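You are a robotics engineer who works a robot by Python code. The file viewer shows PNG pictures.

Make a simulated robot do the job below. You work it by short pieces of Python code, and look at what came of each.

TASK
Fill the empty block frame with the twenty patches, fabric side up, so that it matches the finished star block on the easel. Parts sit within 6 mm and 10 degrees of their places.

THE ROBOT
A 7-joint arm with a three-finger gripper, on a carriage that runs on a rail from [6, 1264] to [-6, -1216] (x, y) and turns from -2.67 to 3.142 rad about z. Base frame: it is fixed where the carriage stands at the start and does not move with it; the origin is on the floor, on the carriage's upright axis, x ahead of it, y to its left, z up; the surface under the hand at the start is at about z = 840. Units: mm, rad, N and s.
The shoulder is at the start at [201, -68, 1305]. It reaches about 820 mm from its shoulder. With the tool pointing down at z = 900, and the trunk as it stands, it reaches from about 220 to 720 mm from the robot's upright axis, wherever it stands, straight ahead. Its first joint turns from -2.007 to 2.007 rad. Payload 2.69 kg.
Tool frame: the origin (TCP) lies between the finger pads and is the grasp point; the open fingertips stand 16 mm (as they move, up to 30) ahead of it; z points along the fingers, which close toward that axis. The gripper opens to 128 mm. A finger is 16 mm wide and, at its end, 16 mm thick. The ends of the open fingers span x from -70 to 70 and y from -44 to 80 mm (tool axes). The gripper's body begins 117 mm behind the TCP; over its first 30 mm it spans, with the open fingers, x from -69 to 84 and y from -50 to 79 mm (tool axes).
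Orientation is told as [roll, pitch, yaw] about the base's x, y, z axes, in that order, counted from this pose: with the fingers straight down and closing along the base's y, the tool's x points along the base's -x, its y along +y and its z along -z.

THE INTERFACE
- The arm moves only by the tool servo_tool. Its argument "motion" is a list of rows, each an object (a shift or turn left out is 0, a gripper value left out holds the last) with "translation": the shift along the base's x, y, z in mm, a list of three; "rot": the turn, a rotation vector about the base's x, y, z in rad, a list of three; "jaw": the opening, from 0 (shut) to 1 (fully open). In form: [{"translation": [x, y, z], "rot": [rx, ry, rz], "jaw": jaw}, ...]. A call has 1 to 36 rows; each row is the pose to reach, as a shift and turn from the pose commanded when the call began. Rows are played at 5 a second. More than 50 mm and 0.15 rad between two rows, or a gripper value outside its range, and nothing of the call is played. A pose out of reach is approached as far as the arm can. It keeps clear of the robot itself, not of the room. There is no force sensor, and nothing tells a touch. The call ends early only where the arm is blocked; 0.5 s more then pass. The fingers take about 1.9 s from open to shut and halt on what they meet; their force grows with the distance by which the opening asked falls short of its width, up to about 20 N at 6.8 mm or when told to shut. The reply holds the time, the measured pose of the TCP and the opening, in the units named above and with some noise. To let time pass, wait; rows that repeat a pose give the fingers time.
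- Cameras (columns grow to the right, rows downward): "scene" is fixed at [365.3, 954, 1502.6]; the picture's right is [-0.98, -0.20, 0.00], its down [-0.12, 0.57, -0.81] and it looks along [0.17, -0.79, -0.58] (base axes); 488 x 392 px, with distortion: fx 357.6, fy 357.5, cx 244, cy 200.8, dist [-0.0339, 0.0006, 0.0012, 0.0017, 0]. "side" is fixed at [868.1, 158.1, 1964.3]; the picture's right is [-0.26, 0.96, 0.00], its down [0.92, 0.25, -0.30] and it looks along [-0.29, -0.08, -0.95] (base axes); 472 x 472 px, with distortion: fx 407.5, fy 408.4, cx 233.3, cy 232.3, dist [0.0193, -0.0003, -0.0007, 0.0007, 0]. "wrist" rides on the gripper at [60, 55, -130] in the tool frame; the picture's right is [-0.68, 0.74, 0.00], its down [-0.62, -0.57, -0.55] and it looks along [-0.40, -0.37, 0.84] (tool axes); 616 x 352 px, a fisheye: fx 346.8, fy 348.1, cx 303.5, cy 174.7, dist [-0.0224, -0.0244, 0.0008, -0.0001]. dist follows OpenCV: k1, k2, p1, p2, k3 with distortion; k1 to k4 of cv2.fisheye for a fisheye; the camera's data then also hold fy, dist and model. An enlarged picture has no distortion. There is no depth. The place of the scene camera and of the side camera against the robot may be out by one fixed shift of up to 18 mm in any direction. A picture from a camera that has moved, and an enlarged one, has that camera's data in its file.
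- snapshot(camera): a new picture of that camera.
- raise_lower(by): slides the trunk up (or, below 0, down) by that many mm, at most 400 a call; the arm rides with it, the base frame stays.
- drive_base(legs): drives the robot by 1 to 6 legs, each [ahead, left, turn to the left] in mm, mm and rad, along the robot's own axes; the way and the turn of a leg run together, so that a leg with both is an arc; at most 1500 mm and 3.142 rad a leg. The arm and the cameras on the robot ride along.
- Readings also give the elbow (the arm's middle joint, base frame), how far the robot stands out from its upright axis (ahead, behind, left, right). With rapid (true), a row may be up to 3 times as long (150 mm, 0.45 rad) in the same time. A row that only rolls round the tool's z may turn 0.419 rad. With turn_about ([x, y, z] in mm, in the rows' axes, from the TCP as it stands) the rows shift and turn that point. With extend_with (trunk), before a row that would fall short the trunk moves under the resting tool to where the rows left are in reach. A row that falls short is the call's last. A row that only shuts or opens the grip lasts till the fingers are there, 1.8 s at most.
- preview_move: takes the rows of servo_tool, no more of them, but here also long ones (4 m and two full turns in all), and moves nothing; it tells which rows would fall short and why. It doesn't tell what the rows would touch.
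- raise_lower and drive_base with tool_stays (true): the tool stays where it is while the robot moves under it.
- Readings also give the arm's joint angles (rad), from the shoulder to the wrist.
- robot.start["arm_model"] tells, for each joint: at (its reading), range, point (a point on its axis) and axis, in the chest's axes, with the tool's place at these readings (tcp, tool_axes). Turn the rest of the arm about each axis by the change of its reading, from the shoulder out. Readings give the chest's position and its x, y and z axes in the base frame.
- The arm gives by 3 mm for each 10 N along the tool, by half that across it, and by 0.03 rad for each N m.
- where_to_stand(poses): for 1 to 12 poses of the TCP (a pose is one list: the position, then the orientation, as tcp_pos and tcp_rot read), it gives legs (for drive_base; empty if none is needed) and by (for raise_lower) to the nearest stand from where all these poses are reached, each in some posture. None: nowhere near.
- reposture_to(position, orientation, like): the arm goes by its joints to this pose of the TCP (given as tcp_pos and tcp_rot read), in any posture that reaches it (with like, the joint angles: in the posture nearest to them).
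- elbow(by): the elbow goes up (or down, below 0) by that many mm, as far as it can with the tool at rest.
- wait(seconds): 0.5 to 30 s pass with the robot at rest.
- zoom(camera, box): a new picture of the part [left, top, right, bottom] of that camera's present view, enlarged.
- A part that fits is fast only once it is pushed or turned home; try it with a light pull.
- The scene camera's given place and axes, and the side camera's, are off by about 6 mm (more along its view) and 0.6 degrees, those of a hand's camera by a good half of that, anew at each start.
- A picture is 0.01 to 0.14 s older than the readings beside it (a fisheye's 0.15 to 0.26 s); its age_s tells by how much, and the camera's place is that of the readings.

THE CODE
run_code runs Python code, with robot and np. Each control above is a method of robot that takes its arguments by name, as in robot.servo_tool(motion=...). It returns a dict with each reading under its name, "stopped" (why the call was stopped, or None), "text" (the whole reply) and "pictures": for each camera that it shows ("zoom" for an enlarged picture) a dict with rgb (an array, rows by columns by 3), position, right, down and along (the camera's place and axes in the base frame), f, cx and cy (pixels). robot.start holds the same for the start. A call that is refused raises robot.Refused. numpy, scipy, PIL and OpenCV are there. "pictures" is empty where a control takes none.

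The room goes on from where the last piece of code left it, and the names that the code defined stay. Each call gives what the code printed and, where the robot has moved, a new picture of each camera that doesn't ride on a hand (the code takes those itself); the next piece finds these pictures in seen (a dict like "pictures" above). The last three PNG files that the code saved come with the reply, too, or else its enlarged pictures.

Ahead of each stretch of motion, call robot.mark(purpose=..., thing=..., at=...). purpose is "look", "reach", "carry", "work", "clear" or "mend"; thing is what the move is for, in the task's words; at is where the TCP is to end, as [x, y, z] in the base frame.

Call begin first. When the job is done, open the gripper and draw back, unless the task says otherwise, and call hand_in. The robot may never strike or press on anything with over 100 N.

Request:
begin()

```text
The code runs in /workdir/runs/start0.
t: 0.0
tcp_pos: [538.7, -195.2, 1253.4]
tcp_rot: [0.003, 0.0, 0.001]
opening: 127.9
joint angles: [0.45, -0.086, 0.344, 1.593, -0.408, 1.426, -0.771]
elbow: [325.0, -113.8, 1581.9]
trunk travel left (down, up): [-942.0, 48.0]
robot x, y, heading: [2.9, -1.1, 0.01]
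stands out: [618.0, 218.0, 1475.0, 1427.0]
chest position: [-0.0, -0.3, 1325.0]
chest axes: [[1.0, 0.0, 0.0], [0.0, 1.0, 0.0], [0.0, 0.0, 1.0]]
at 0 s; pictures: scene, side
```

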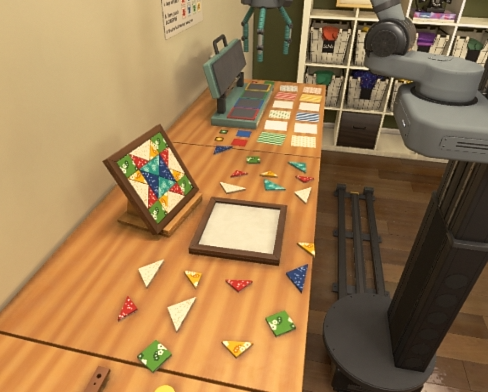

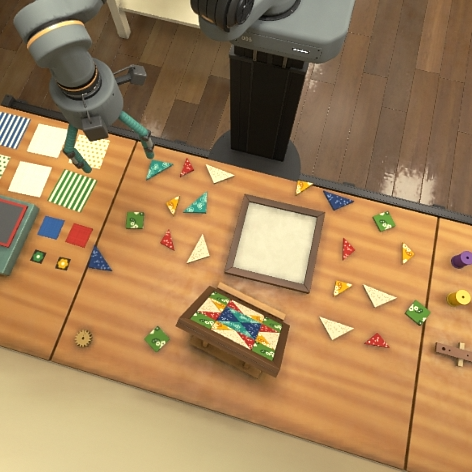

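```python
import cv2, json
from PIL import Image
print({k:v for k,v in robot.start.items() if k not in ('pictures','text')})
for k,p in robot.start['pictures'].items():
    print(k,{a:b for a,b in p.items() if a!='rgb'})
def save(p,name,s=1):
    im=p['rgb'] if isinstance(p,dict) else p
    if s!=1: im=cv2.resize(im,None,fx=s,fy=s,interpolation=cv2.INTER_CUBIC)
    Image.fromarray(im).save(name)
z1=robot.zoom(camera='scene',box=[95,115,215,245])
print(z1['text'])
print({a:b for a,b in z1['pictures']['zoom'].items() if a!='rgb'}, z1['pictures']['zoom']['rgb'].shape)
save(z1['pictures']['zoom'],'a.png')
z2=robot.zoom(camera='side',box=[170,275,300,385])
save(z2['pictures']['zoom'],'b.png')
w=robot.snapshot(camera='wrist')
print({a:b for a,b in w['pictures']['wrist'].items() if a!='rgb'})
save(w['pictures']['wrist'],'c.png',2)
```

```text
{'stopped': None, 't': 0.0, 'tcp_pos': [538.7, -195.2, 1253.4], 'tcp_rot': [0.003, 0.0, 0.001], 'opening': 127.9, 'joint angles': [0.45, -0.086, 0.344, 1.593, -0.408, 1.426, -0.771], 'elbow': [325.0, -113.8, 1581.9], 'trunk travel left (down, up)': [-942.0, 48.0], 'robot x, y, heading': [2.9, -1.1, 0.01], 'stands out': [618.0, 218.0, 1475.0, 1427.0], 'chest position': [-0.0, -0.3, 1325.0], 'chest axes': [[1.0, 0.0, 0.0], [0.0, 1.0, 0.0], [0.0, 0.0, 1.0]], 'arm_model': {'at': [0.44995, -0.08604, 0.34348, 1.59383, -0.40823, 1.42628, -0.77213], 'range': [[-1.95477, 1.95477], [-2.35619, 2.35619], [-0.31416, 2.70526], [0.03491, 2.56563], [-2.86234, 2.86234], [-2.86234, 2.86234], [-3.00197, 3.00197]], 'point': [[60.0, 0.0, -100.0], [201.4, -68.3, -20.0], [201.4, -68.3, 0.0], [322.6, -114.5, 258.6], [399.5, -143.7, 264.7], [537.8, -196.4, 207.9], [537.8, -196.4, 137.9]], 'axis': [[0.0, 0.0, -1.0], [0.0, 0.0, -1.0], [0.3559, 0.9345, 0.0], [0.3559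, 0.9345, 0.0], [0.8725, -0.3323, -0.3583], [0.6041, 0.6204, -0.5002], [-0.0001, 0.0001, -1.0]], 'slides': [False, False, False, False, False, False, False], 'tcp': [537.7, -196.4, -72.1], 'tool_axes': [[-1.0, 0.0001, 0.0001], [0.0001, 1.0, 0.0001], [-0.0001, 0.0001, -1.0]]}}
scene {'position': array([ 365.3,  954. , 1502.6]), 'right': array([-0.9789, -0.2045,  0.    ]), 'down': array([-0.1194,  0.5716, -0.8118]), 'along': array([ 0.166 , -0.7946, -0.584 ]), 'f': 357.6, 'cx': 244.0, 'cy': 200.8, 'fy': 357.5, 'dist': array([-0.0339,  0.0006,  0.0012,  0.0017,  0.    ]), 'model': 'radial', 'age_s': 0.026}
wrist {'position': array([ 478.2, -141.8, 1381.9]), 'right': array([0.6762, 0.7367, 0.0014]), 'down': array([ 0.6151, -0.5657,  0.5491]), 'along': array([ 0.4053, -0.3705, -0.8358]), 'f': 346.8, 'cx': 303.5, 'cy': 174.7, 'fy': 348.1, 'dist': array([-0.0224, -0.0244,  0.0008, -0.0001]), 'model': 'fisheye', 'age_s': 0.197}
side {'position': array([ 868.1,  158.1, 1964.3]), 'right': array([-0.2647,  0.9643,  0.    ]), 'down': array([ 0.9197,  0.2524, -0.3008]), 'along': array([-0.2901, -0.0796, -0.9537]), 'f': 407.5, 'cx': 233.3, 'cy': 232.3, 'fy': 408.4, 'dist': array([ 0.0193, -0.0003, -0.0007,  0.0007,  0.    ]), 'model': 'radial', 'age_s': 0.053}
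2.98 times; it has an f, cx and cy of its own
{'position': array([ 365.3,  954. , 1502.6]), 'right': array([-0.9789, -0.2045,  0.    ]), 'down': array([-0.1194,  0.5716, -0.8118]), 'along': array([ 0.166 , -0.7946, -0.584 ]), 'f': 1067.4, 'cx': 512.1, 'cy': 258.9, 'age_s': 0.026} (392, 488, 3)
{'position': array([ 478.2, -141.8, 1381.9]), 'right': array([0.6762, 0.7367, 0.0014]), 'down': array([ 0.6151, -0.5657,  0.5491]), 'along': array([ 0.4053, -0.3705, -0.8358]), 'f': 346.8, 'cx': 303.5, 'cy': 174.7, 'fy': 348.1, 'dist': array([-0.0224, -0.0244,  0.0008, -0.0001]), 'model': 'fisheye', 'age_s': 0.197}
at 0 s; pictures: a.png, b.png, c.png
```

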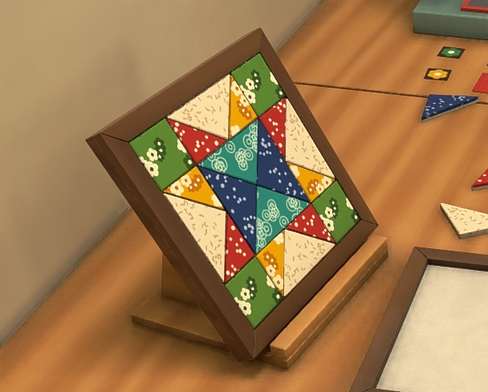

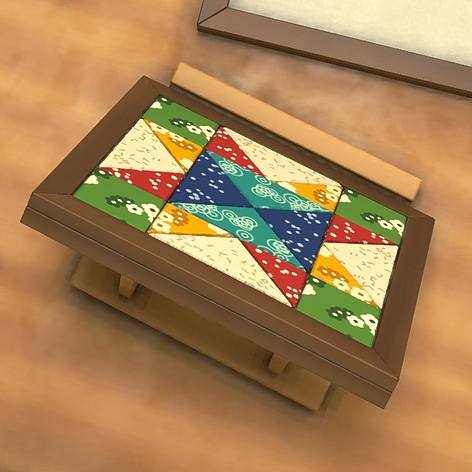

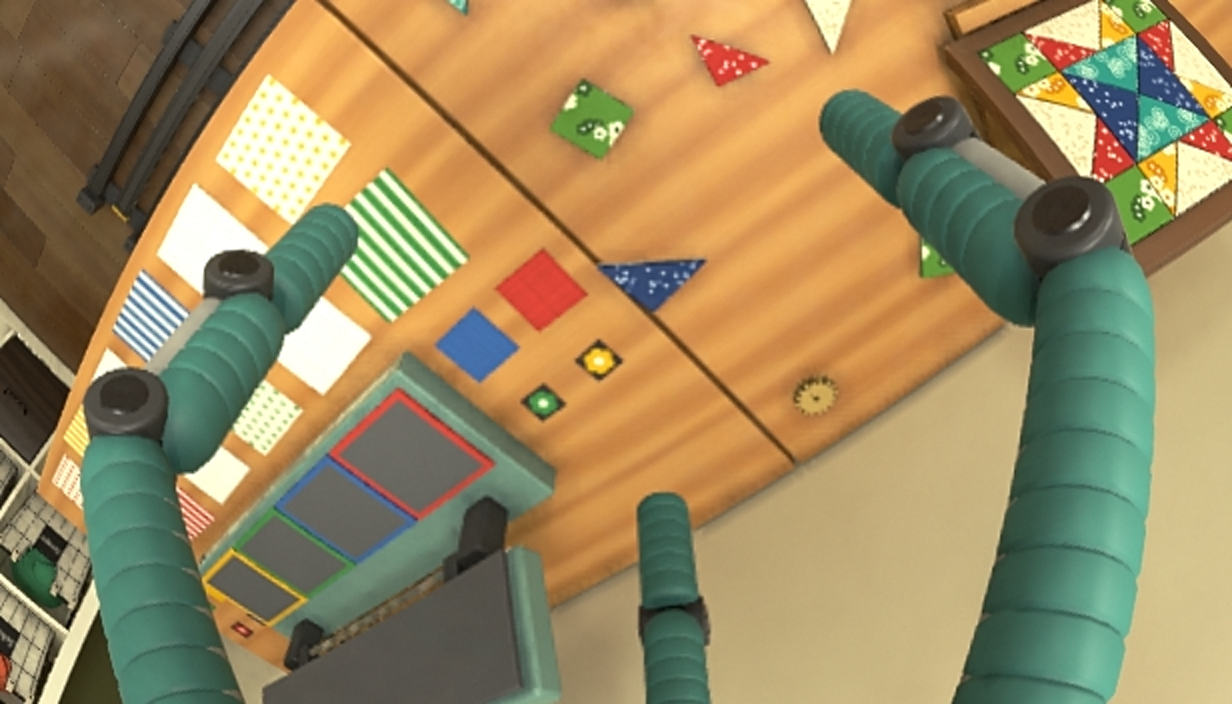

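```python
def Z(cam,box):
    return robot.zoom(camera=cam,box=box)['pictures']['zoom']
a=Z('side',[80,140,250,310]); save(a,'a.png',2)
b=Z('side',[280,170,450,360]); save(b,'b.png',2)
c=Z('side',[210,180,340,310]); save(c,'c.png',2)
```

```text
at 0 s; pictures: a.png, b.png, c.png
```

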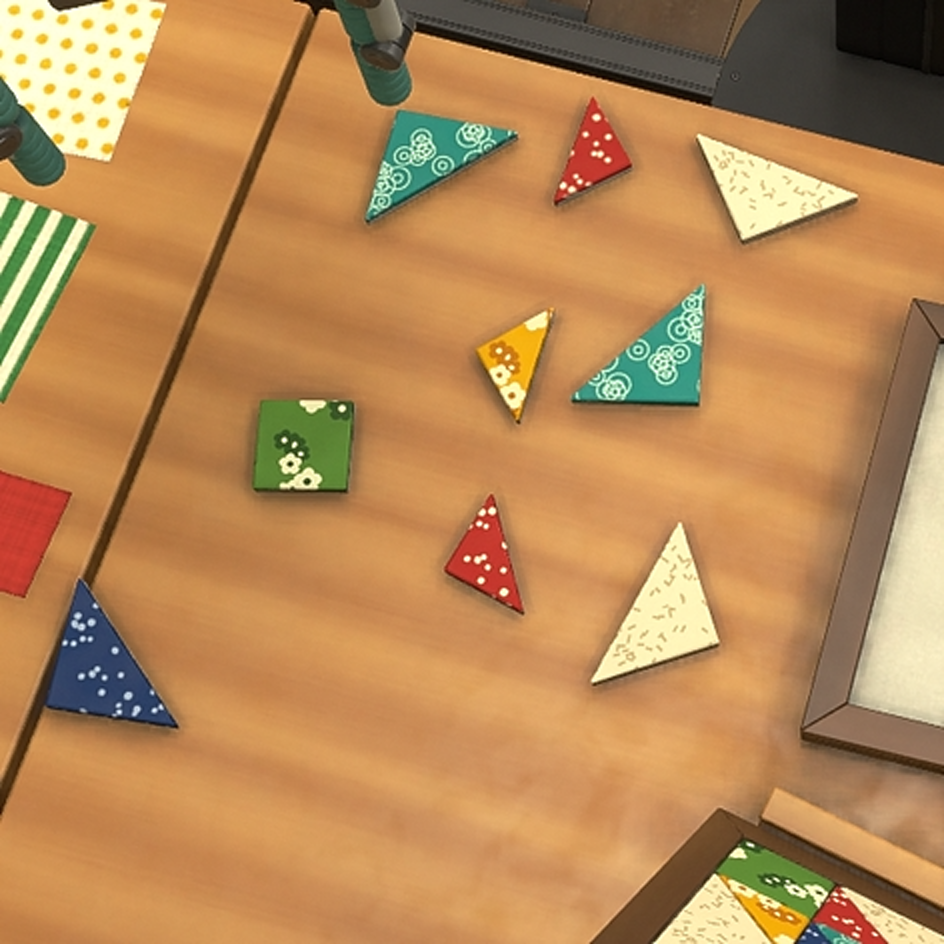

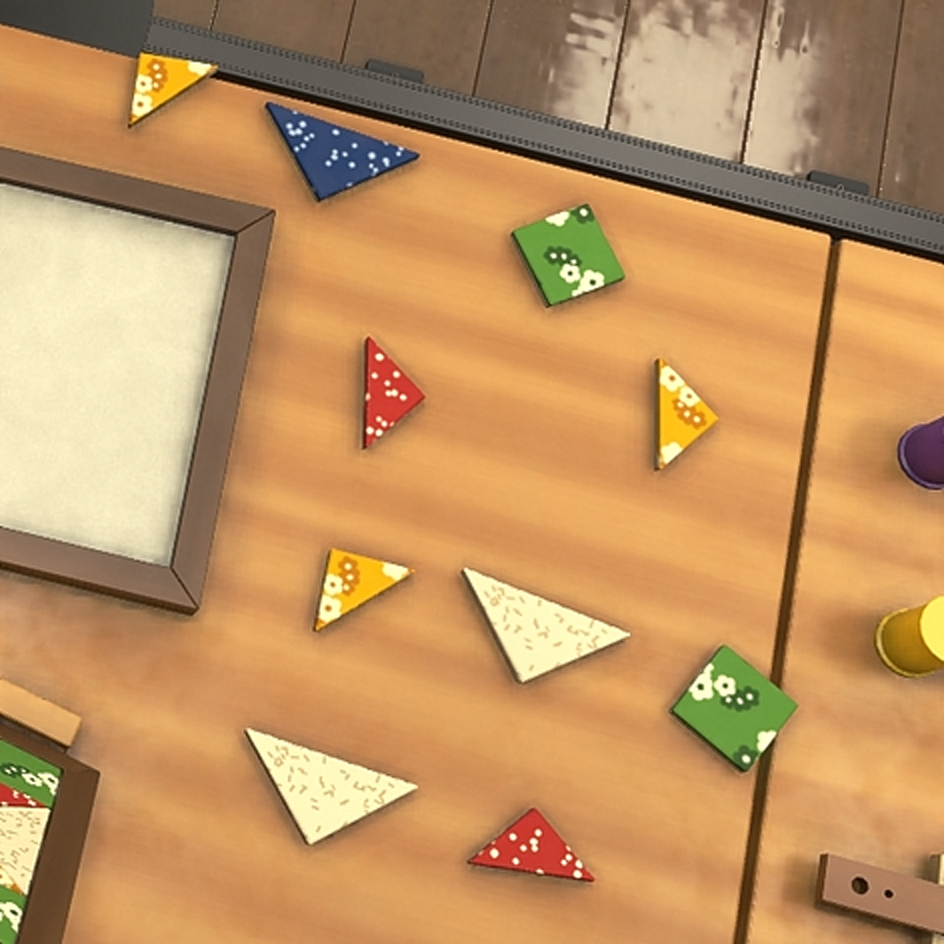

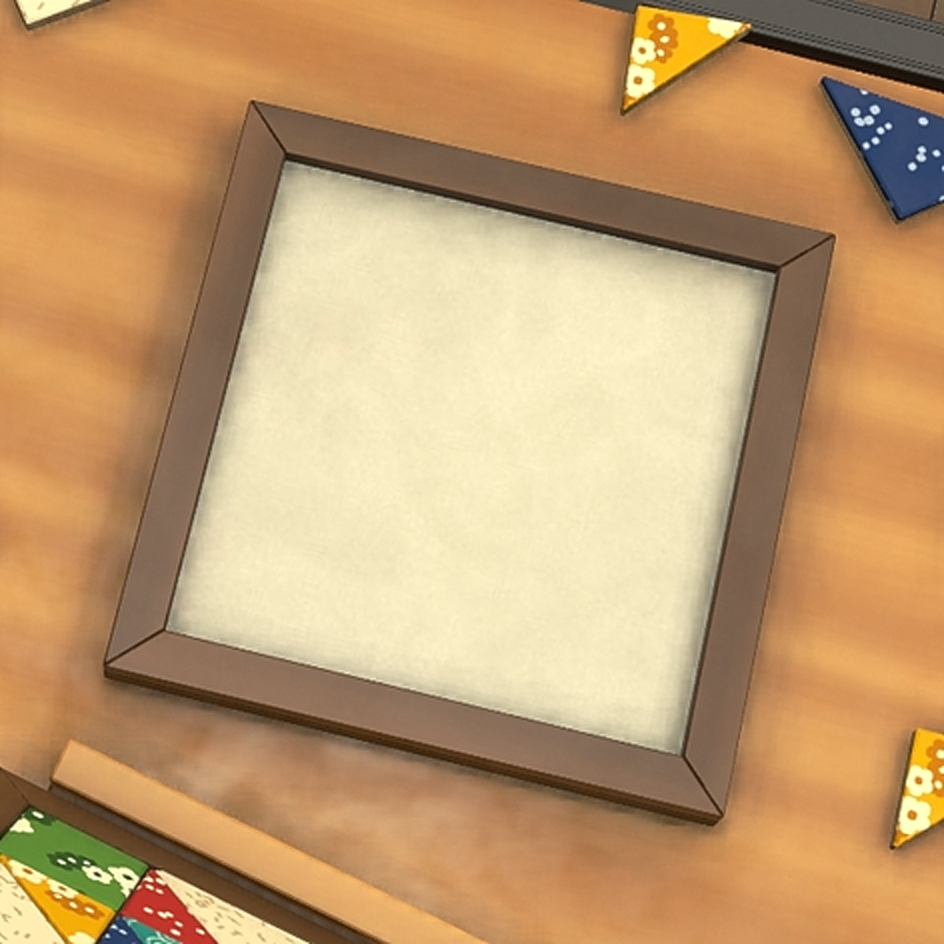

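```python
a=Z('scene',[200,290,300,370]); save(a,'a.png',2)
b=Z('scene',[180,185,325,300]); save(b,'b.png',2)
c=Z('scene',[205,135,325,215]); save(c,'c.png',2)
```

```text
at 0 s; pictures: a.png, b.png, c.png
```

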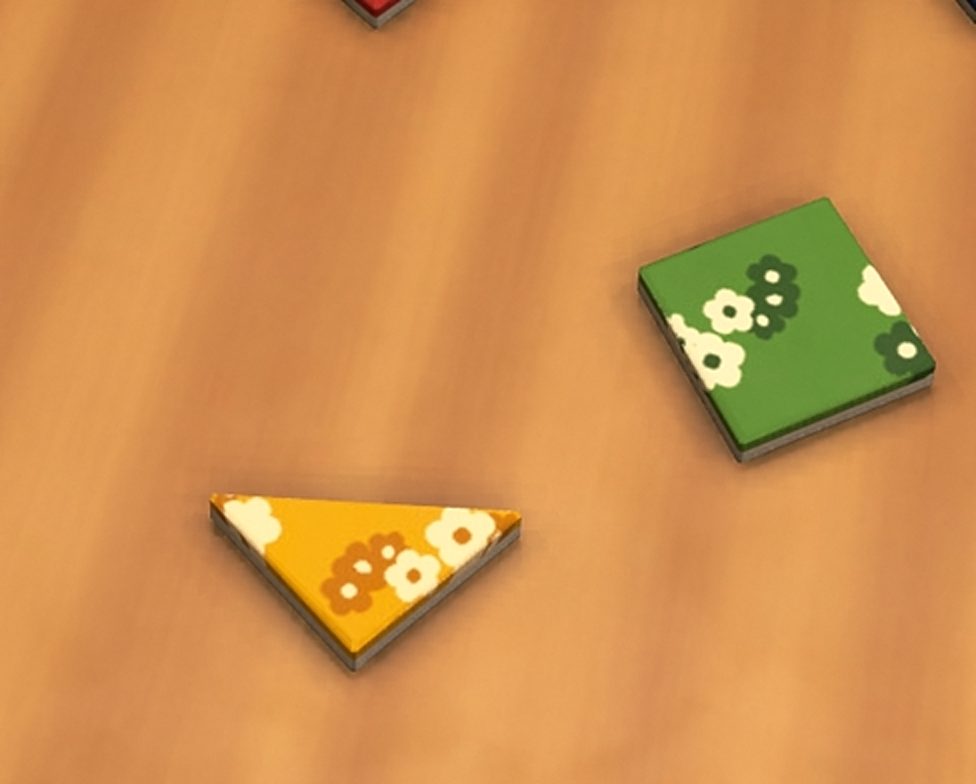

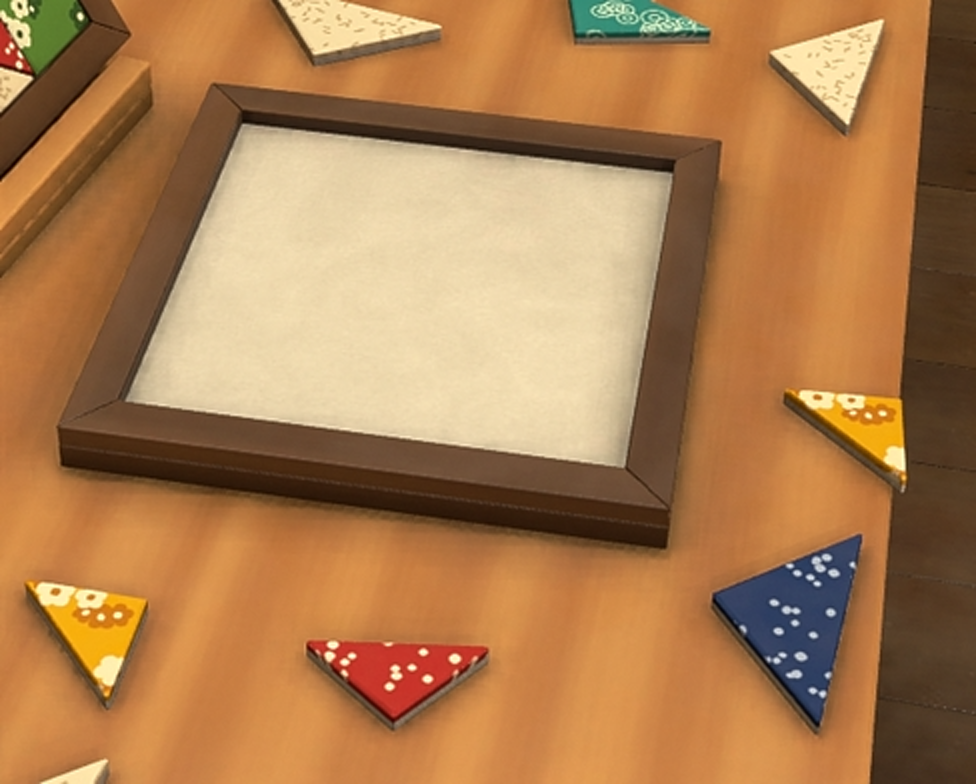

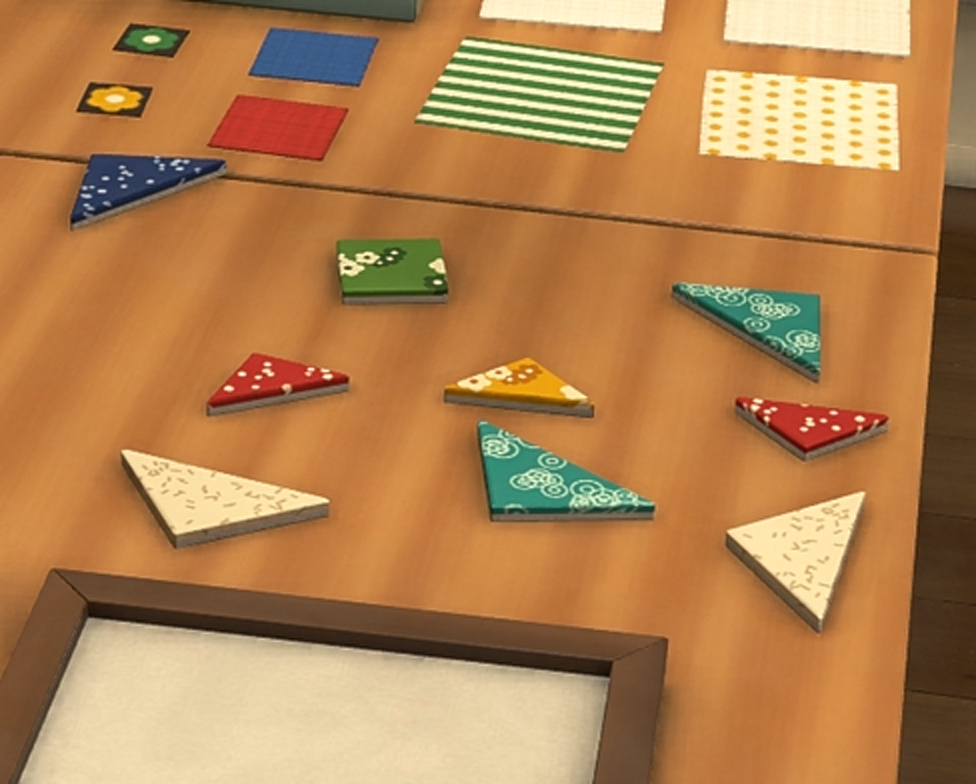

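```python
a=Z('scene',[225,0,310,68]); save(a,'a.png',2)
b=Z('wrist',[390,30,500,110]); save(b,'b.png',2)
print({k:v for k,v in b.items() if k!='rgb'})
c=Z('side',[60,95,160,195]); save(c,'c.png',2)
```

```text
{'position': array([ 478.2, -141.8, 1381.9]), 'right': array([0.6762, 0.7367, 0.0014]), 'down': array([ 0.6151, -0.5657,  0.5491]), 'along': array([ 0.4053, -0.3705, -0.8358]), 'f': 1392.7, 'cx': -359.8, 'cy': 799.7, 'age_s': 0.197}
at 0 s; pictures: a.png, b.png, c.png
```

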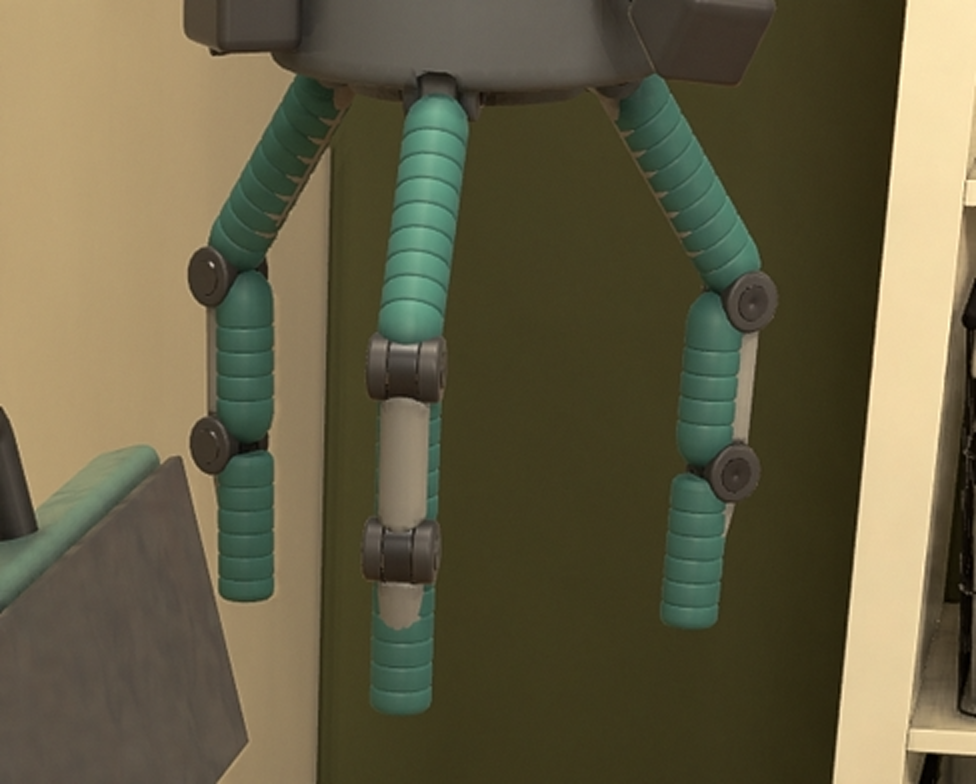

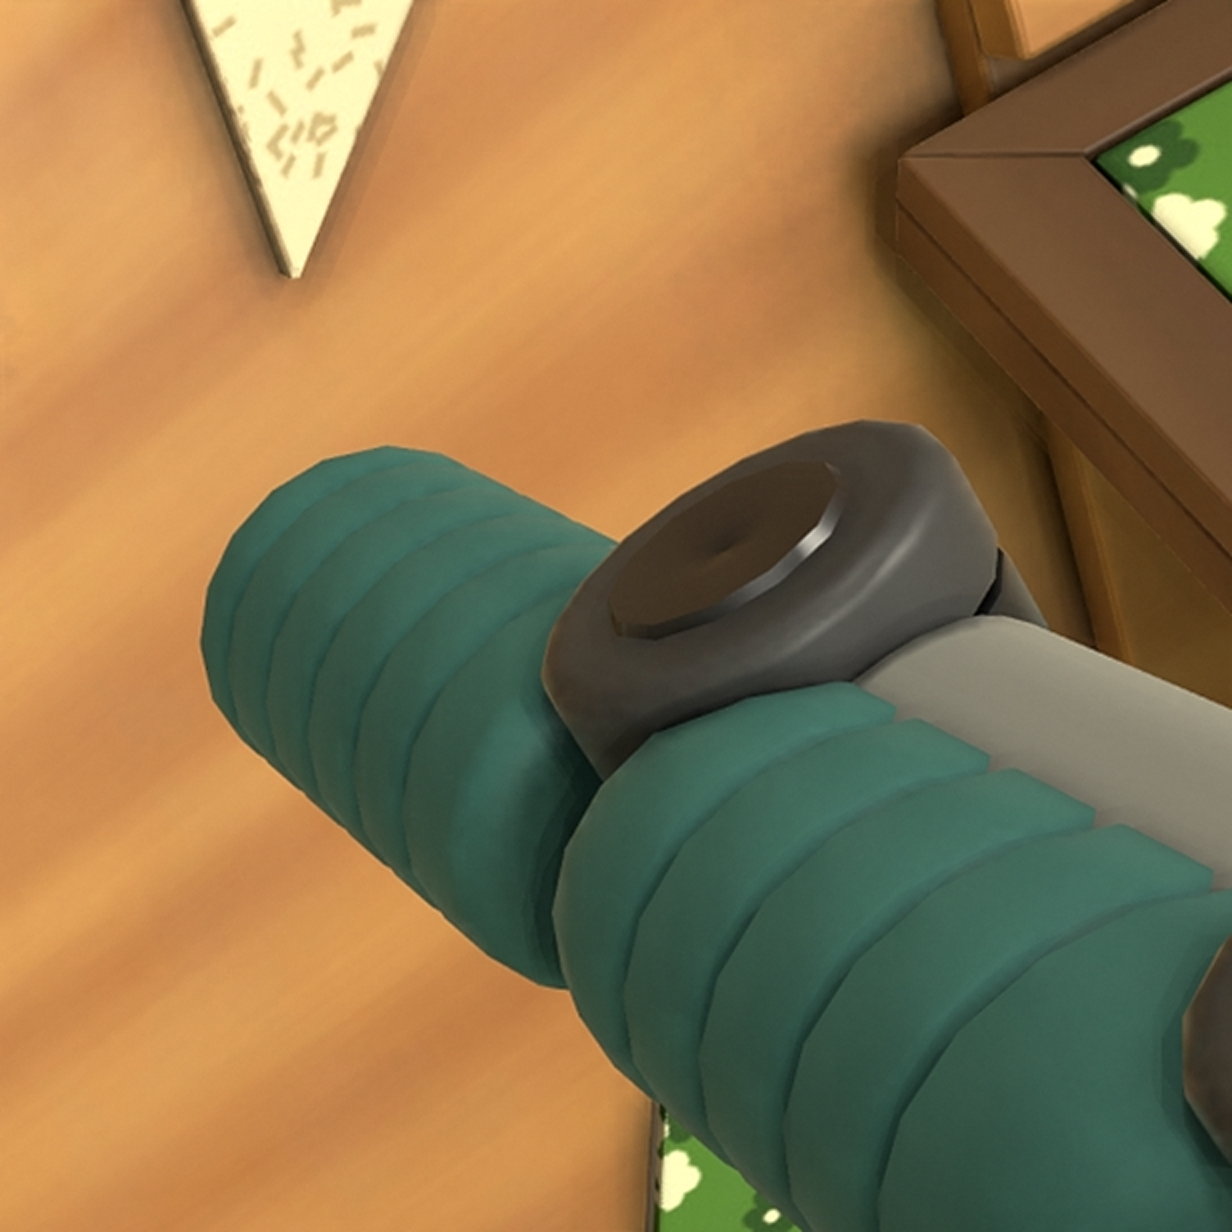

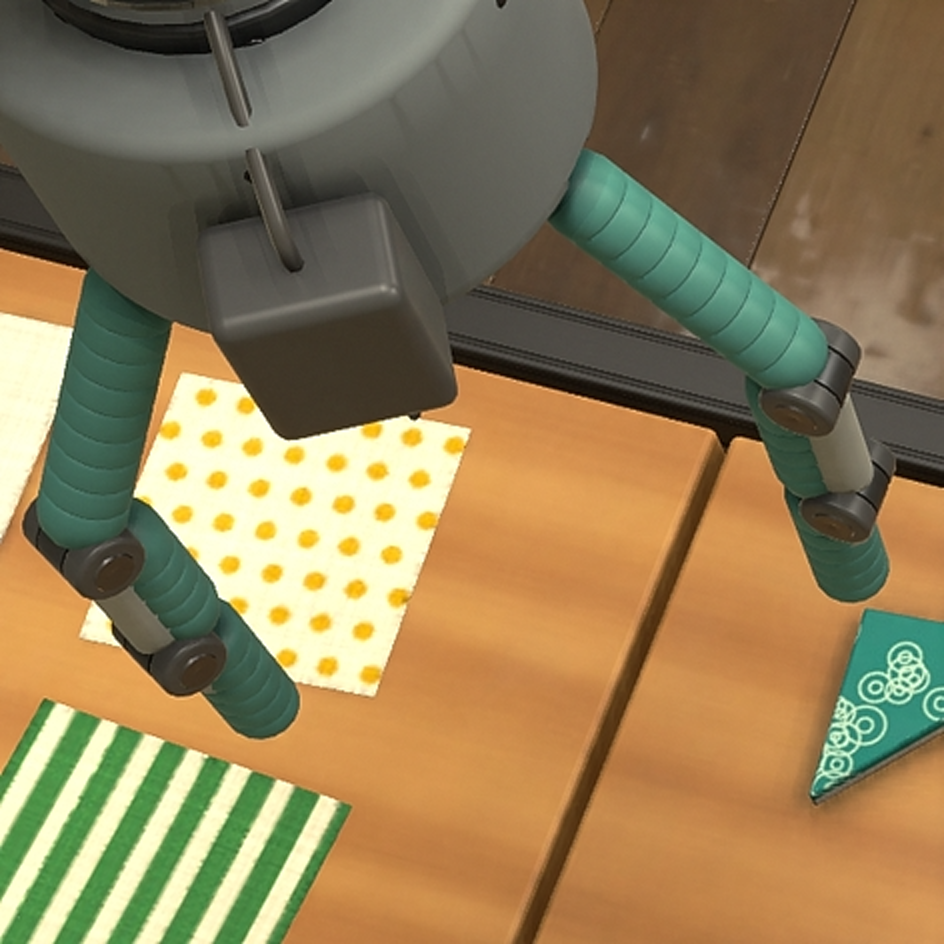

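```python
from scipy.spatial.transform import Rotation as Rot
from scipy.optimize import least_squares
from scipy.ndimage import map_coordinates, gaussian_filter
def camR(c): 
    R=np.array([c['right'],c['down'],c['along']],float)
    u,s,vt=np.linalg.svd(R); return u@vt
def proj(c,P):
    P=np.atleast_2d(np.asarray(P,float)); q=(P-c['position'])@camR(c).T
    x=q[:,0]/q[:,2]; y=q[:,1]/q[:,2]; fx=c['f']; fy=c.get('fy',fx)
    m=c.get('model')
    if m=='radial':
        k1,k2,p1,p2,k3=c['dist']; r2=x*x+y*y; s=1+k1*r2+k2*r2**2+k3*r2**3
        x,y=x*s+2*p1*x*y+p2*(r2+2*x*x), y*s+p1*(r2+2*y*y)+2*p2*x*y
    elif m=='fisheye':
        k=c['dist']; rr=np.hypot(q[:,0],q[:,1])+1e-12; th=np.arctan2(rr,q[:,2]); td=th*(1+k[0]*th**2+k[1]*th**4+k[2]*th**6+k[3]*th**8)
        x=q[:,0]/rr*td; y=q[:,1]/rr*td
    return np.c_[fx*x+c['cx'],fy*y+c['cy']]
def ray(c,uv):
    uv=np.atleast_2d(np.asarray(uv,float)); fx=c['f']; fy=c.get('fy',fx); m=c.get('model')
    K=np.array([[fx,0,c['cx']],[0,fy,c['cy']],[0,0,1]])
    if m=='radial': xy=cv2.undistortPoints(uv[:,None],K,np.array(c['dist']))[:,0]
    elif m=='fisheye': xy=cv2.fisheye.undistortPoints(uv[:,None],K,np.array(c['dist']))[:,0]
    else: xy=np.c_[(uv[:,0]-c['cx'])/fx,(uv[:,1]-c['cy'])/fy]
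    d=np.c_[xy,np.ones(len(xy))]@camR(c); return d/np.linalg.norm(d,axis=1)[:,None]
def bp(c,uv,z):
    d=ray(c,uv); t=(z-c['position'][2])/d[:,2]; return c['position']+d*t[:,None]
def tri(obs):
    A=np.zeros((3,3)); b=np.zeros(3)
    for c,uv in obs:
        d=ray(c,uv)[0]; M=np.eye(3)-np.outer(d,d); A+=M; b+=M@c['position']
    X=np.linalg.solve(A,b)
    return X,[np.linalg.norm(np.cross(X-c['position'],ray(c,uv)[0])) for c,uv in obs]
np.set_printoptions(precision=1,suppress=True,linewidth=160)
sA=Z('side',[80,140,250,310]); sB=Z('side',[280,170,450,360]); sC=Z('side',[210,180,340,310]); sD=Z('side',[130,310,190,370])
cB=Z('scene',[180,185,325,300])
h=lambda L:(np.array(L,float)+.5)/2-.5
# frame corners outer / inner
so=h([(252,101),(834,236),(722,816),(105,663)]); si=h([(287,154),(778,268),(684,755),(164,630)])
co=h([(721,141),(669,510),(58,428),(216,84)]); ci=h([(675,161),(625,467),(122,401),(243,110)])
for a,b in list(zip(so,co))+list(zip(si,ci)):
    print(tri([(sC,a),(cB,b)]))
rough={
'T1':(sA,[(398,111),(366,219),(518,132)]),
'R1':(sA,[(632,165),(594,97),(554,203)]),
'C1':(sA,[(742,240),(858,198),(697,135)]),
'Y1':(sA,[(477,349),(518,422),(553,308)]),
'T2':(sA,[(699,403),(704,284),(572,400)]),
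'G1':(sA,[(260,400),(253,488),(348,490),(353,401)]),
'R2':(sA,[(445,568),(524,612),(492,493)]),
'C2':(sA,[(718,643),(681,521),(592,683)]),
'N1':(sA,[(46,704),(179,726),(81,578)]),
'Y2':(sB,[(140,53),(129,124),(218,66)]),
'N2':(sB,[(320,198),(420,154),(267,102)]),
'G2':(sB,[(512,235),(549,305),(625,277),(588,204)]),
'R3':(sB,[(425,397),(368,336),(364,448)]),
'Y3':(sB,[(719,419),(658,358),(658,469)]),
'Y4':(sB,[(331,548),(315,630),(414,571)]),
'C3':(sB,[(522,681),(631,634),(463,568)]),
'G3':(sB,[(723,645),(672,709),(745,770),(798,705)]),
'C4':(sB,[(310,843),(418,786),(246,729)]),
'R4':(sB,[(534,808),(469,861),(595,880)]),
}
for k,(c,L) in rough.items():
    P=bp(c,h(L),847)[:,:2]; print(k,P.mean(0),np.linalg.norm(P-np.roll(P,-1,0),axis=1))
save(sD,'a.png',2)
```

```text
(array([412.6,  67.8, 857. ]), [np.float64(4.035371154345928), np.float64(4.035371154345987)])
(array([406.8, 305.7, 857.5]), [np.float64(3.3452904019550673), np.float64(3.3452904019550025)])
(array([644.8, 311.7, 858.6]), [np.float64(3.2435609792431888), np.float64(3.2435609792430906)])
(array([649.6,  73.2, 857.5]), [np.float64(3.1465457644919335), np.float64(3.146545764491673)])
(array([431.1,  87.3, 857.1]), [np.float64(4.0543646528827795), np.float64(4.054364652882818)])
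(array([426.1, 286.9, 858. ]), [np.float64(3.322555039031577), np.float64(3.322555039031643)])
(array([625.6, 292.6, 859. ]), [np.float64(2.574332050299434), np.float64(2.574332050299323)])
(array([631.4,  91.4, 858. ]), [np.float64(3.150279487472001), np.float64(3.1502794874717974)])
T1 [ 391.9 -211.7] [66.  95.  67.5]
R1 [ 368.6 -124.5] [46.6 66.6 47.2]
C1 [364.5 -28.3] [67.1 95.5 67.4]
Y1 [ 493.4 -128.4] [47.3 66.3 45.7]
T2 [474.8 -55.4] [67.6 94.7 66.7]
G1 [ 568.  -220.7] [48.6 49.3 49.1 48.9]
R2 [ 601.1 -109.3] [47.6 66.6 46.1]
C2 [606.4 -12.9] [67.9 95.8 66.6]
N1 [ 708.5 -278.9] [68.9 96.  66.8]
Y2 [335.5 224.7] [46.8 66.6 47.1]
N2 [352.6 333.1] [67.1 94.2 66.7]
G2 [380.7 476.1] [46.1 48.9 47.9 50.4]
R3 [490.9 388.9] [46.7 66.4 47.6]
Y3 [459.6 551.3] [46.9 65.5 47.9]
Y4 [602.7 391.7] [47.2 65.9 46.8]
C3 [600.  494.3] [67.5 95.9 67.4]
G3 [614.7 604. ] [47.4 47.8 48.1 48.8]
C4 [714.7 397.3] [67.  95.3 67. ]
R4 [718.  510.5] [46.4 66.5 46.7]
at 0 s; pictures: a.png
```

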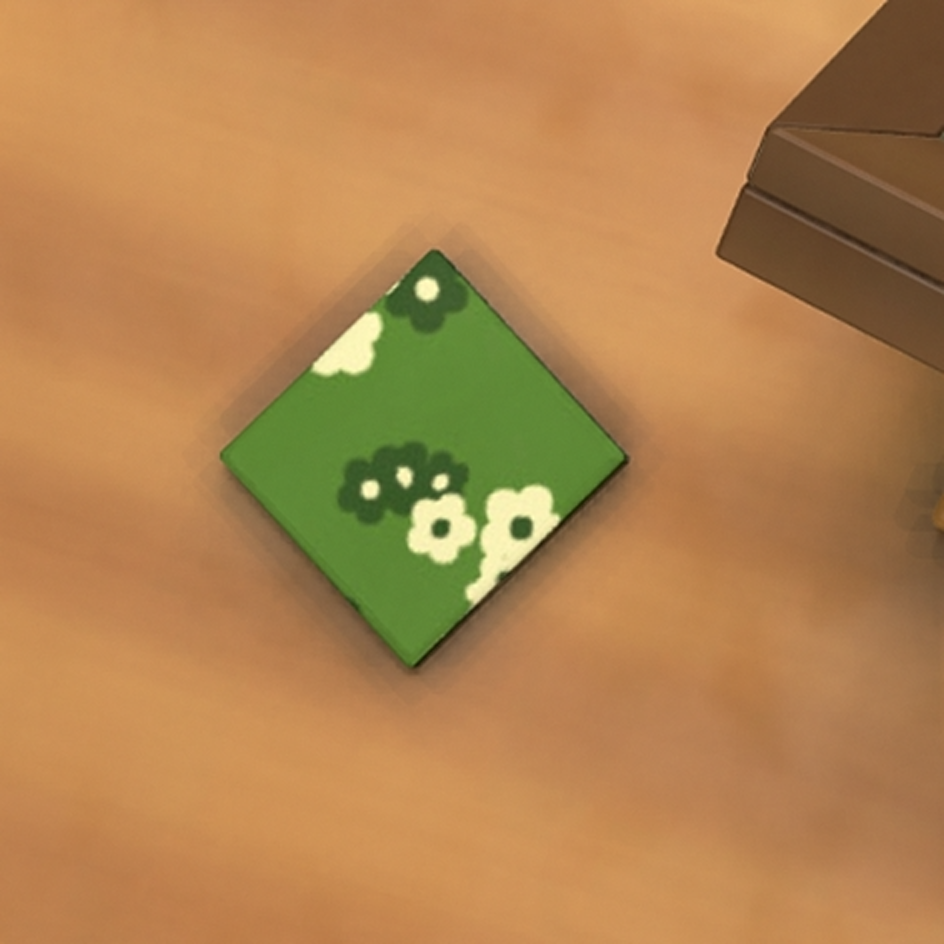

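```python
rough['G4']=(sD,[(435,249),(220,455),(412,665),(626,457)])
P=bp(sD,h(rough['G4'][1]),847)[:,:2]; print('G4',P.mean(0),np.linalg.norm(P-np.roll(P,-1,0),axis=1))
e1=z1['pictures']['zoom']; e2=z2['pictures']['zoom']
# easel inner corners: top-left (as seen from robot), top-right, bottom-right, bottom-left
ec=np.float32([(128,146),(260,51),(361,219),(253,329)])
es=np.float32([(374,348),(73,196),(159,95),(408,217)])
E=[tri([(e1,a),(e2,b)])[0] for a,b in zip(ec,es)]
print(np.array(E))
dst=np.float32([(20,20),(420,20),(420,420),(20,420)])
im=np.hstack([cv2.warpPerspective(e['rgb'],cv2.getPerspectiveTransform(c,dst),(440,440),flags=cv2.INTER_CUBIC) for e,c in ((e1,ec),(e2,es))])
save(im,'a.png')
for k,(c,L) in rough.items():
    P=bp(c,h(L),847)[:,:2].mean(0)
    r=robot.where_to_stand(poses=[[P[0],P[1],875,0,0,0]])
    print(k,P,r['text'].replace('\n',' | '))
```

```text
G4 [867.3 -52.4] [48.4 48.4 48.  48.4]
[[ 846.8  241.1 1049. ]
 [ 809.5   43.9 1051.3]
 [ 712.4   61.9  876.6]
 [ 750.   259.2  878.6]]
T1 [ 391.9 -211.7] legs: [] | by: 0.0
R1 [ 368.6 -124.5] legs: [] | by: 0.0
C1 [364.5 -28.3] legs: [] | by: 0.0
Y1 [ 493.4 -128.4] legs: [] | by: 0.0
T2 [474.8 -55.4] legs: [] | by: 0.0
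G1 [ 568.  -220.7] legs: [] | by: 0.0
R2 [ 601.1 -109.3] legs: [] | by: 0.0
C2 [606.4 -12.9] legs: [] | by: 0.0
N1 [ 708.5 -278.9] legs: [[-0.8, -154.7, 0.0]] | by: -100.0
Y2 [335.5 224.7] legs: [] | by: 0.0
N2 [352.6 333.1] legs: [] | by: -100.0
G2 [380.7 476.1] legs: [[0.7, 151.8, 0.0]] | by: -100.0
R3 [490.9 388.9] legs: [[0.7, 145.2, 0.0]] | by: -100.0
Y3 [459.6 551.3] legs: [[1.4, 295.2, 0.0]] | by: 0.0
Y4 [602.7 391.7] legs: [[1.4, 295.2, 0.0]] | by: -100.0
C3 [600.  494.3] legs: [[2.2, 451.8, 0.0]] | by: 0.0
G3 [614.7 604. ] legs: [[2.6, 530.5, 0.0]] | by: -100.0
C4 [714.7 397.3] legs: [[1.8, 369.9, 0.0], [0.0, 0.0, 0.262]] | by: -100.0
R4 [718.  510.5] legs: [[2.2, 451.8, 0.0], [0.0, 0.0, 0.262]] | by: -100.0
G4 [867.3 -52.4] legs: None | by: None
at 0 s; pictures: scene, side, a.png
```

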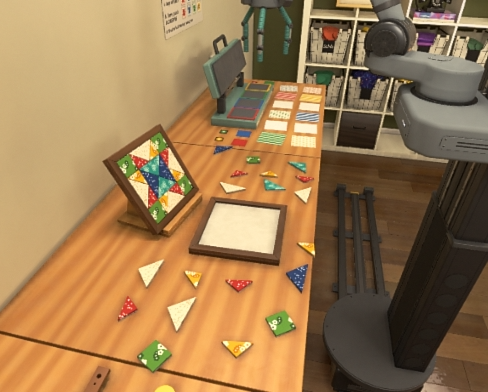

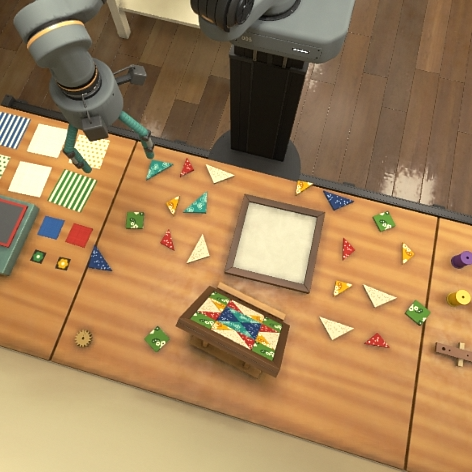

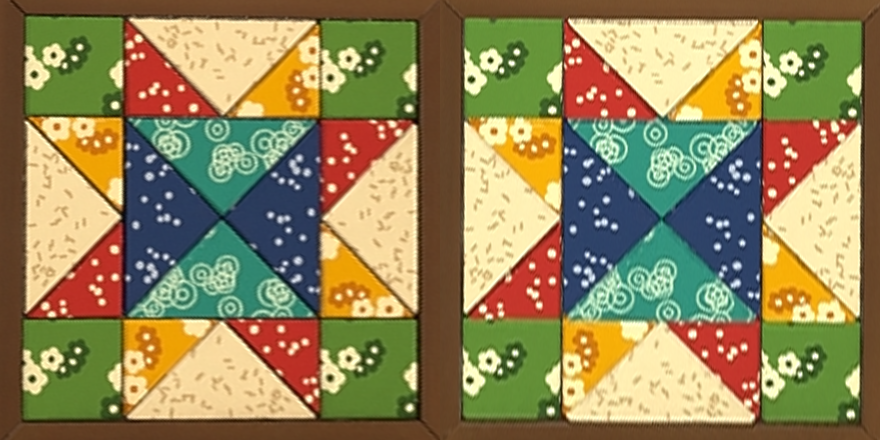

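```python
R0=np.diag([-1.,1,-1])
def toolR(rpy): return Rot.from_euler('xyz',rpy).as_matrix()@R0
st=robot.start
Rt=toolR(st['tcp_rot']); w0=st['pictures']['wrist']
np.set_printoptions(precision=4)
print(camR(w0)@Rt, Rt.T@(w0['position']-st['tcp_pos']))
# nominal mount
cpos=np.array([60.,55,-130]); al=np.array([-60,-55,125.]); al/=np.linalg.norm(al); rg=np.array([-55,60,0.]); rg/=np.linalg.norm(rg); dn=np.cross(al,rg)
print(rg,dn,al)
fz=[Z('wrist',[400,35,470,105]),Z('wrist',[125,92,195,162]),Z('wrist',[297,238,367,308])]
im=np.hstack([f['rgb'] for f in fz]); save(im,'a.png')
for f in fz: print(f['rgb'].shape,f['f'],f['cx'],f['cy'],f['position'],f['along'])
```

```text
[[-0.677   0.736   0.0008]
 [-0.6146 -0.5647 -0.5508]
 [-0.4049 -0.3734  0.8346]] [  60.4466   53.8457 -128.339 ]
[-0.6757  0.7372  0.    ] [-0.6177 -0.5663 -0.5457] [-0.4022 -0.3687  0.838 ]
(616, 616, 3) 2252.9 -654.4 1074.3 [ 478.2 -141.8 1381.9] [ 0.4053 -0.3705 -0.8358]
(616, 616, 3) 2297.9 1353.0 662.0 [ 478.2 -141.8 1381.9] [ 0.4053 -0.3705 -0.8358]
(616, 616, 3) 2297.9 105.1 -374.9 [ 478.2 -141.8 1381.9] [ 0.4053 -0.3705 -0.8358]
at 0 s; pictures: a.png
```

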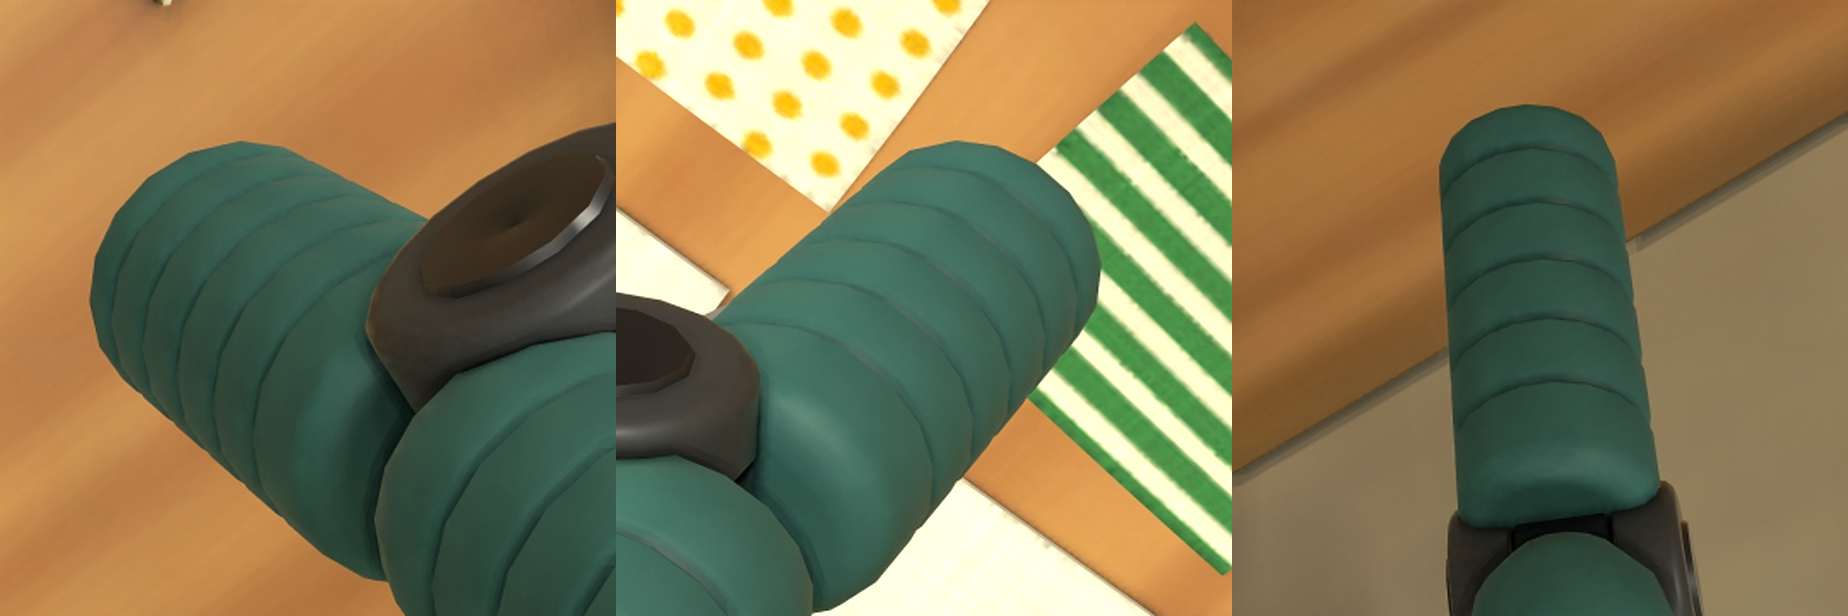

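```python
Rc_nom=camR(w0)@Rt      # rows: right, down, along in tool axes
FANG=np.radians([90,-30,210])
def fingers(r): return np.c_[r*np.cos(FANG),r*np.sin(FANG)]
def toolcam(c,pos,Rc):
    d={k:v for k,v in c.items()}; d['position']=np.array(pos,float); d['right'],d['down'],d['along']=Rc; return d
def sil_points(rgb):
    f=rgb.astype(float); f=gaussian_filter(f,(0.8,0.8,0))
    s=(f[...,2]-f[...,0])  # teal: B>R
    m=(s>8)&(f[...,1]>f[...,0]+12)
    m=cv2.morphologyEx(m.astype(np.uint8),cv2.MORPH_OPEN,np.ones((5,5),np.uint8))
    cs,_=cv2.findContours(m,cv2.RETR_EXTERNAL,cv2.CHAIN_APPROX_NONE)
    out=[]
    for c in cs:
        c=c[:,0].astype(float)
        if len(c)<200: continue
        t=np.roll(c,-6,0)-np.roll(c,6,0); t/=np.linalg.norm(t,axis=1)[:,None]+1e-9; n=np.c_[-t[:,1],t[:,0]]
        for p,nn in zip(c[::4],n[::4]):
            if min(p)<8 or p[0]>rgb.shape[1]-9 or p[1]>rgb.shape[0]-9: continue
            ss=np.arange(-5,7.01,.25); q=p+ss[:,None]*nn
            pr=np.stack([map_coordinates(f[...,k],[q[:,1],q[:,0]],order=1) for k in range(3)],1)
            g=np.linalg.norm(np.gradient(pr,axis=0),axis=1); i=g.argmax()
            if pr[-1].sum()-pr[0].sum()>60 or pr[-1,0]-pr[0,0]>50: out.append(q[i])
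    return np.array(out)
def ray_sdf(o,D,cxy,ztip,rho,fil):
    ts=np.linspace(60,300,241)
    def sd(T):
        P=o+D[:,None,:]*T[...,None]
        a=np.hypot(P[...,0]-cxy[0],P[...,1]-cxy[1])-(rho-fil); b=P[...,2]-(ztip-fil)
        return np.hypot(np.maximum(a,0),np.maximum(b,0))+np.minimum(np.maximum(a,b),0)-fil
    T=np.tile(ts,(len(D),1)); s=sd(T); t0=ts[s.argmin(1)]
    T=t0[:,None]+np.linspace(-1,1,41); s=sd(T); i=s.argmin(1)
    zz=o[2]+D[:,2]*T[np.arange(len(D)),i]
    return s.min(1),zz
SP=[sil_points(f['rgb']) for f in fz]
def res(x,SP,r=72,zt=16):
    Rc=Rc_nom@Rot.from_rotvec(x[3:6]).as_matrix().T; o=cpos+x[:3]; out=[]
    for f,sp,c in zip(fz,SP,fingers(r)):
        s,zz=ray_sdf(o,ray(toolcam(f,o,Rc),sp),c,zt,x[6],x[7]); out.append((s,zz))
    return out
x=np.array([0,0,0,0,0,0,8,2.5])
for it,th in enumerate((6,1.5,.5)):
    o=res(x,SP); S2=[sp[(abs(s)<th)&(zz>-14)] for sp,(s,zz) in zip(SP,o)]
    sol=least_squares(lambda x:np.concatenate([s for s,_ in res(x,S2)]+[x[:3]/3*.05,x[3:6]/.006*.05]),x,loss='soft_l1',f_scale=.1,x_scale=[1,1,1,.01,.01,.01,1,1],diff_step=None)
    x=sol.x; print(x,[len(s) for s in S2],np.std(sol.fun))
xf=x.copy()
ims=[]
for f,sp in zip(fz,S2):
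    im=f['rgb'].copy()
    for p in sp: cv2.circle(im,tuple(np.round(p).astype(int)),1,(255,0,0),-1)
    ims.append(im)
save(np.hstack(ims),'a.png')
```

```text
[ 3.2463 -0.4635 -3.3442 -0.0085  0.0015 -0.0048  7.9502  4.2387] [102, 112, 135] 0.0995507044413464
[ 3.2463 -0.4635 -3.3442 -0.0085  0.0015 -0.0048  7.9502  4.2387] [102, 112, 135] 0.09955079661603057
[ 3.2463 -0.4635 -3.3442 -0.0085  0.0015 -0.0048  7.9502  4.2387] [102, 112, 135] 0.09955079688915172
at 0 s; pictures: a.png
```

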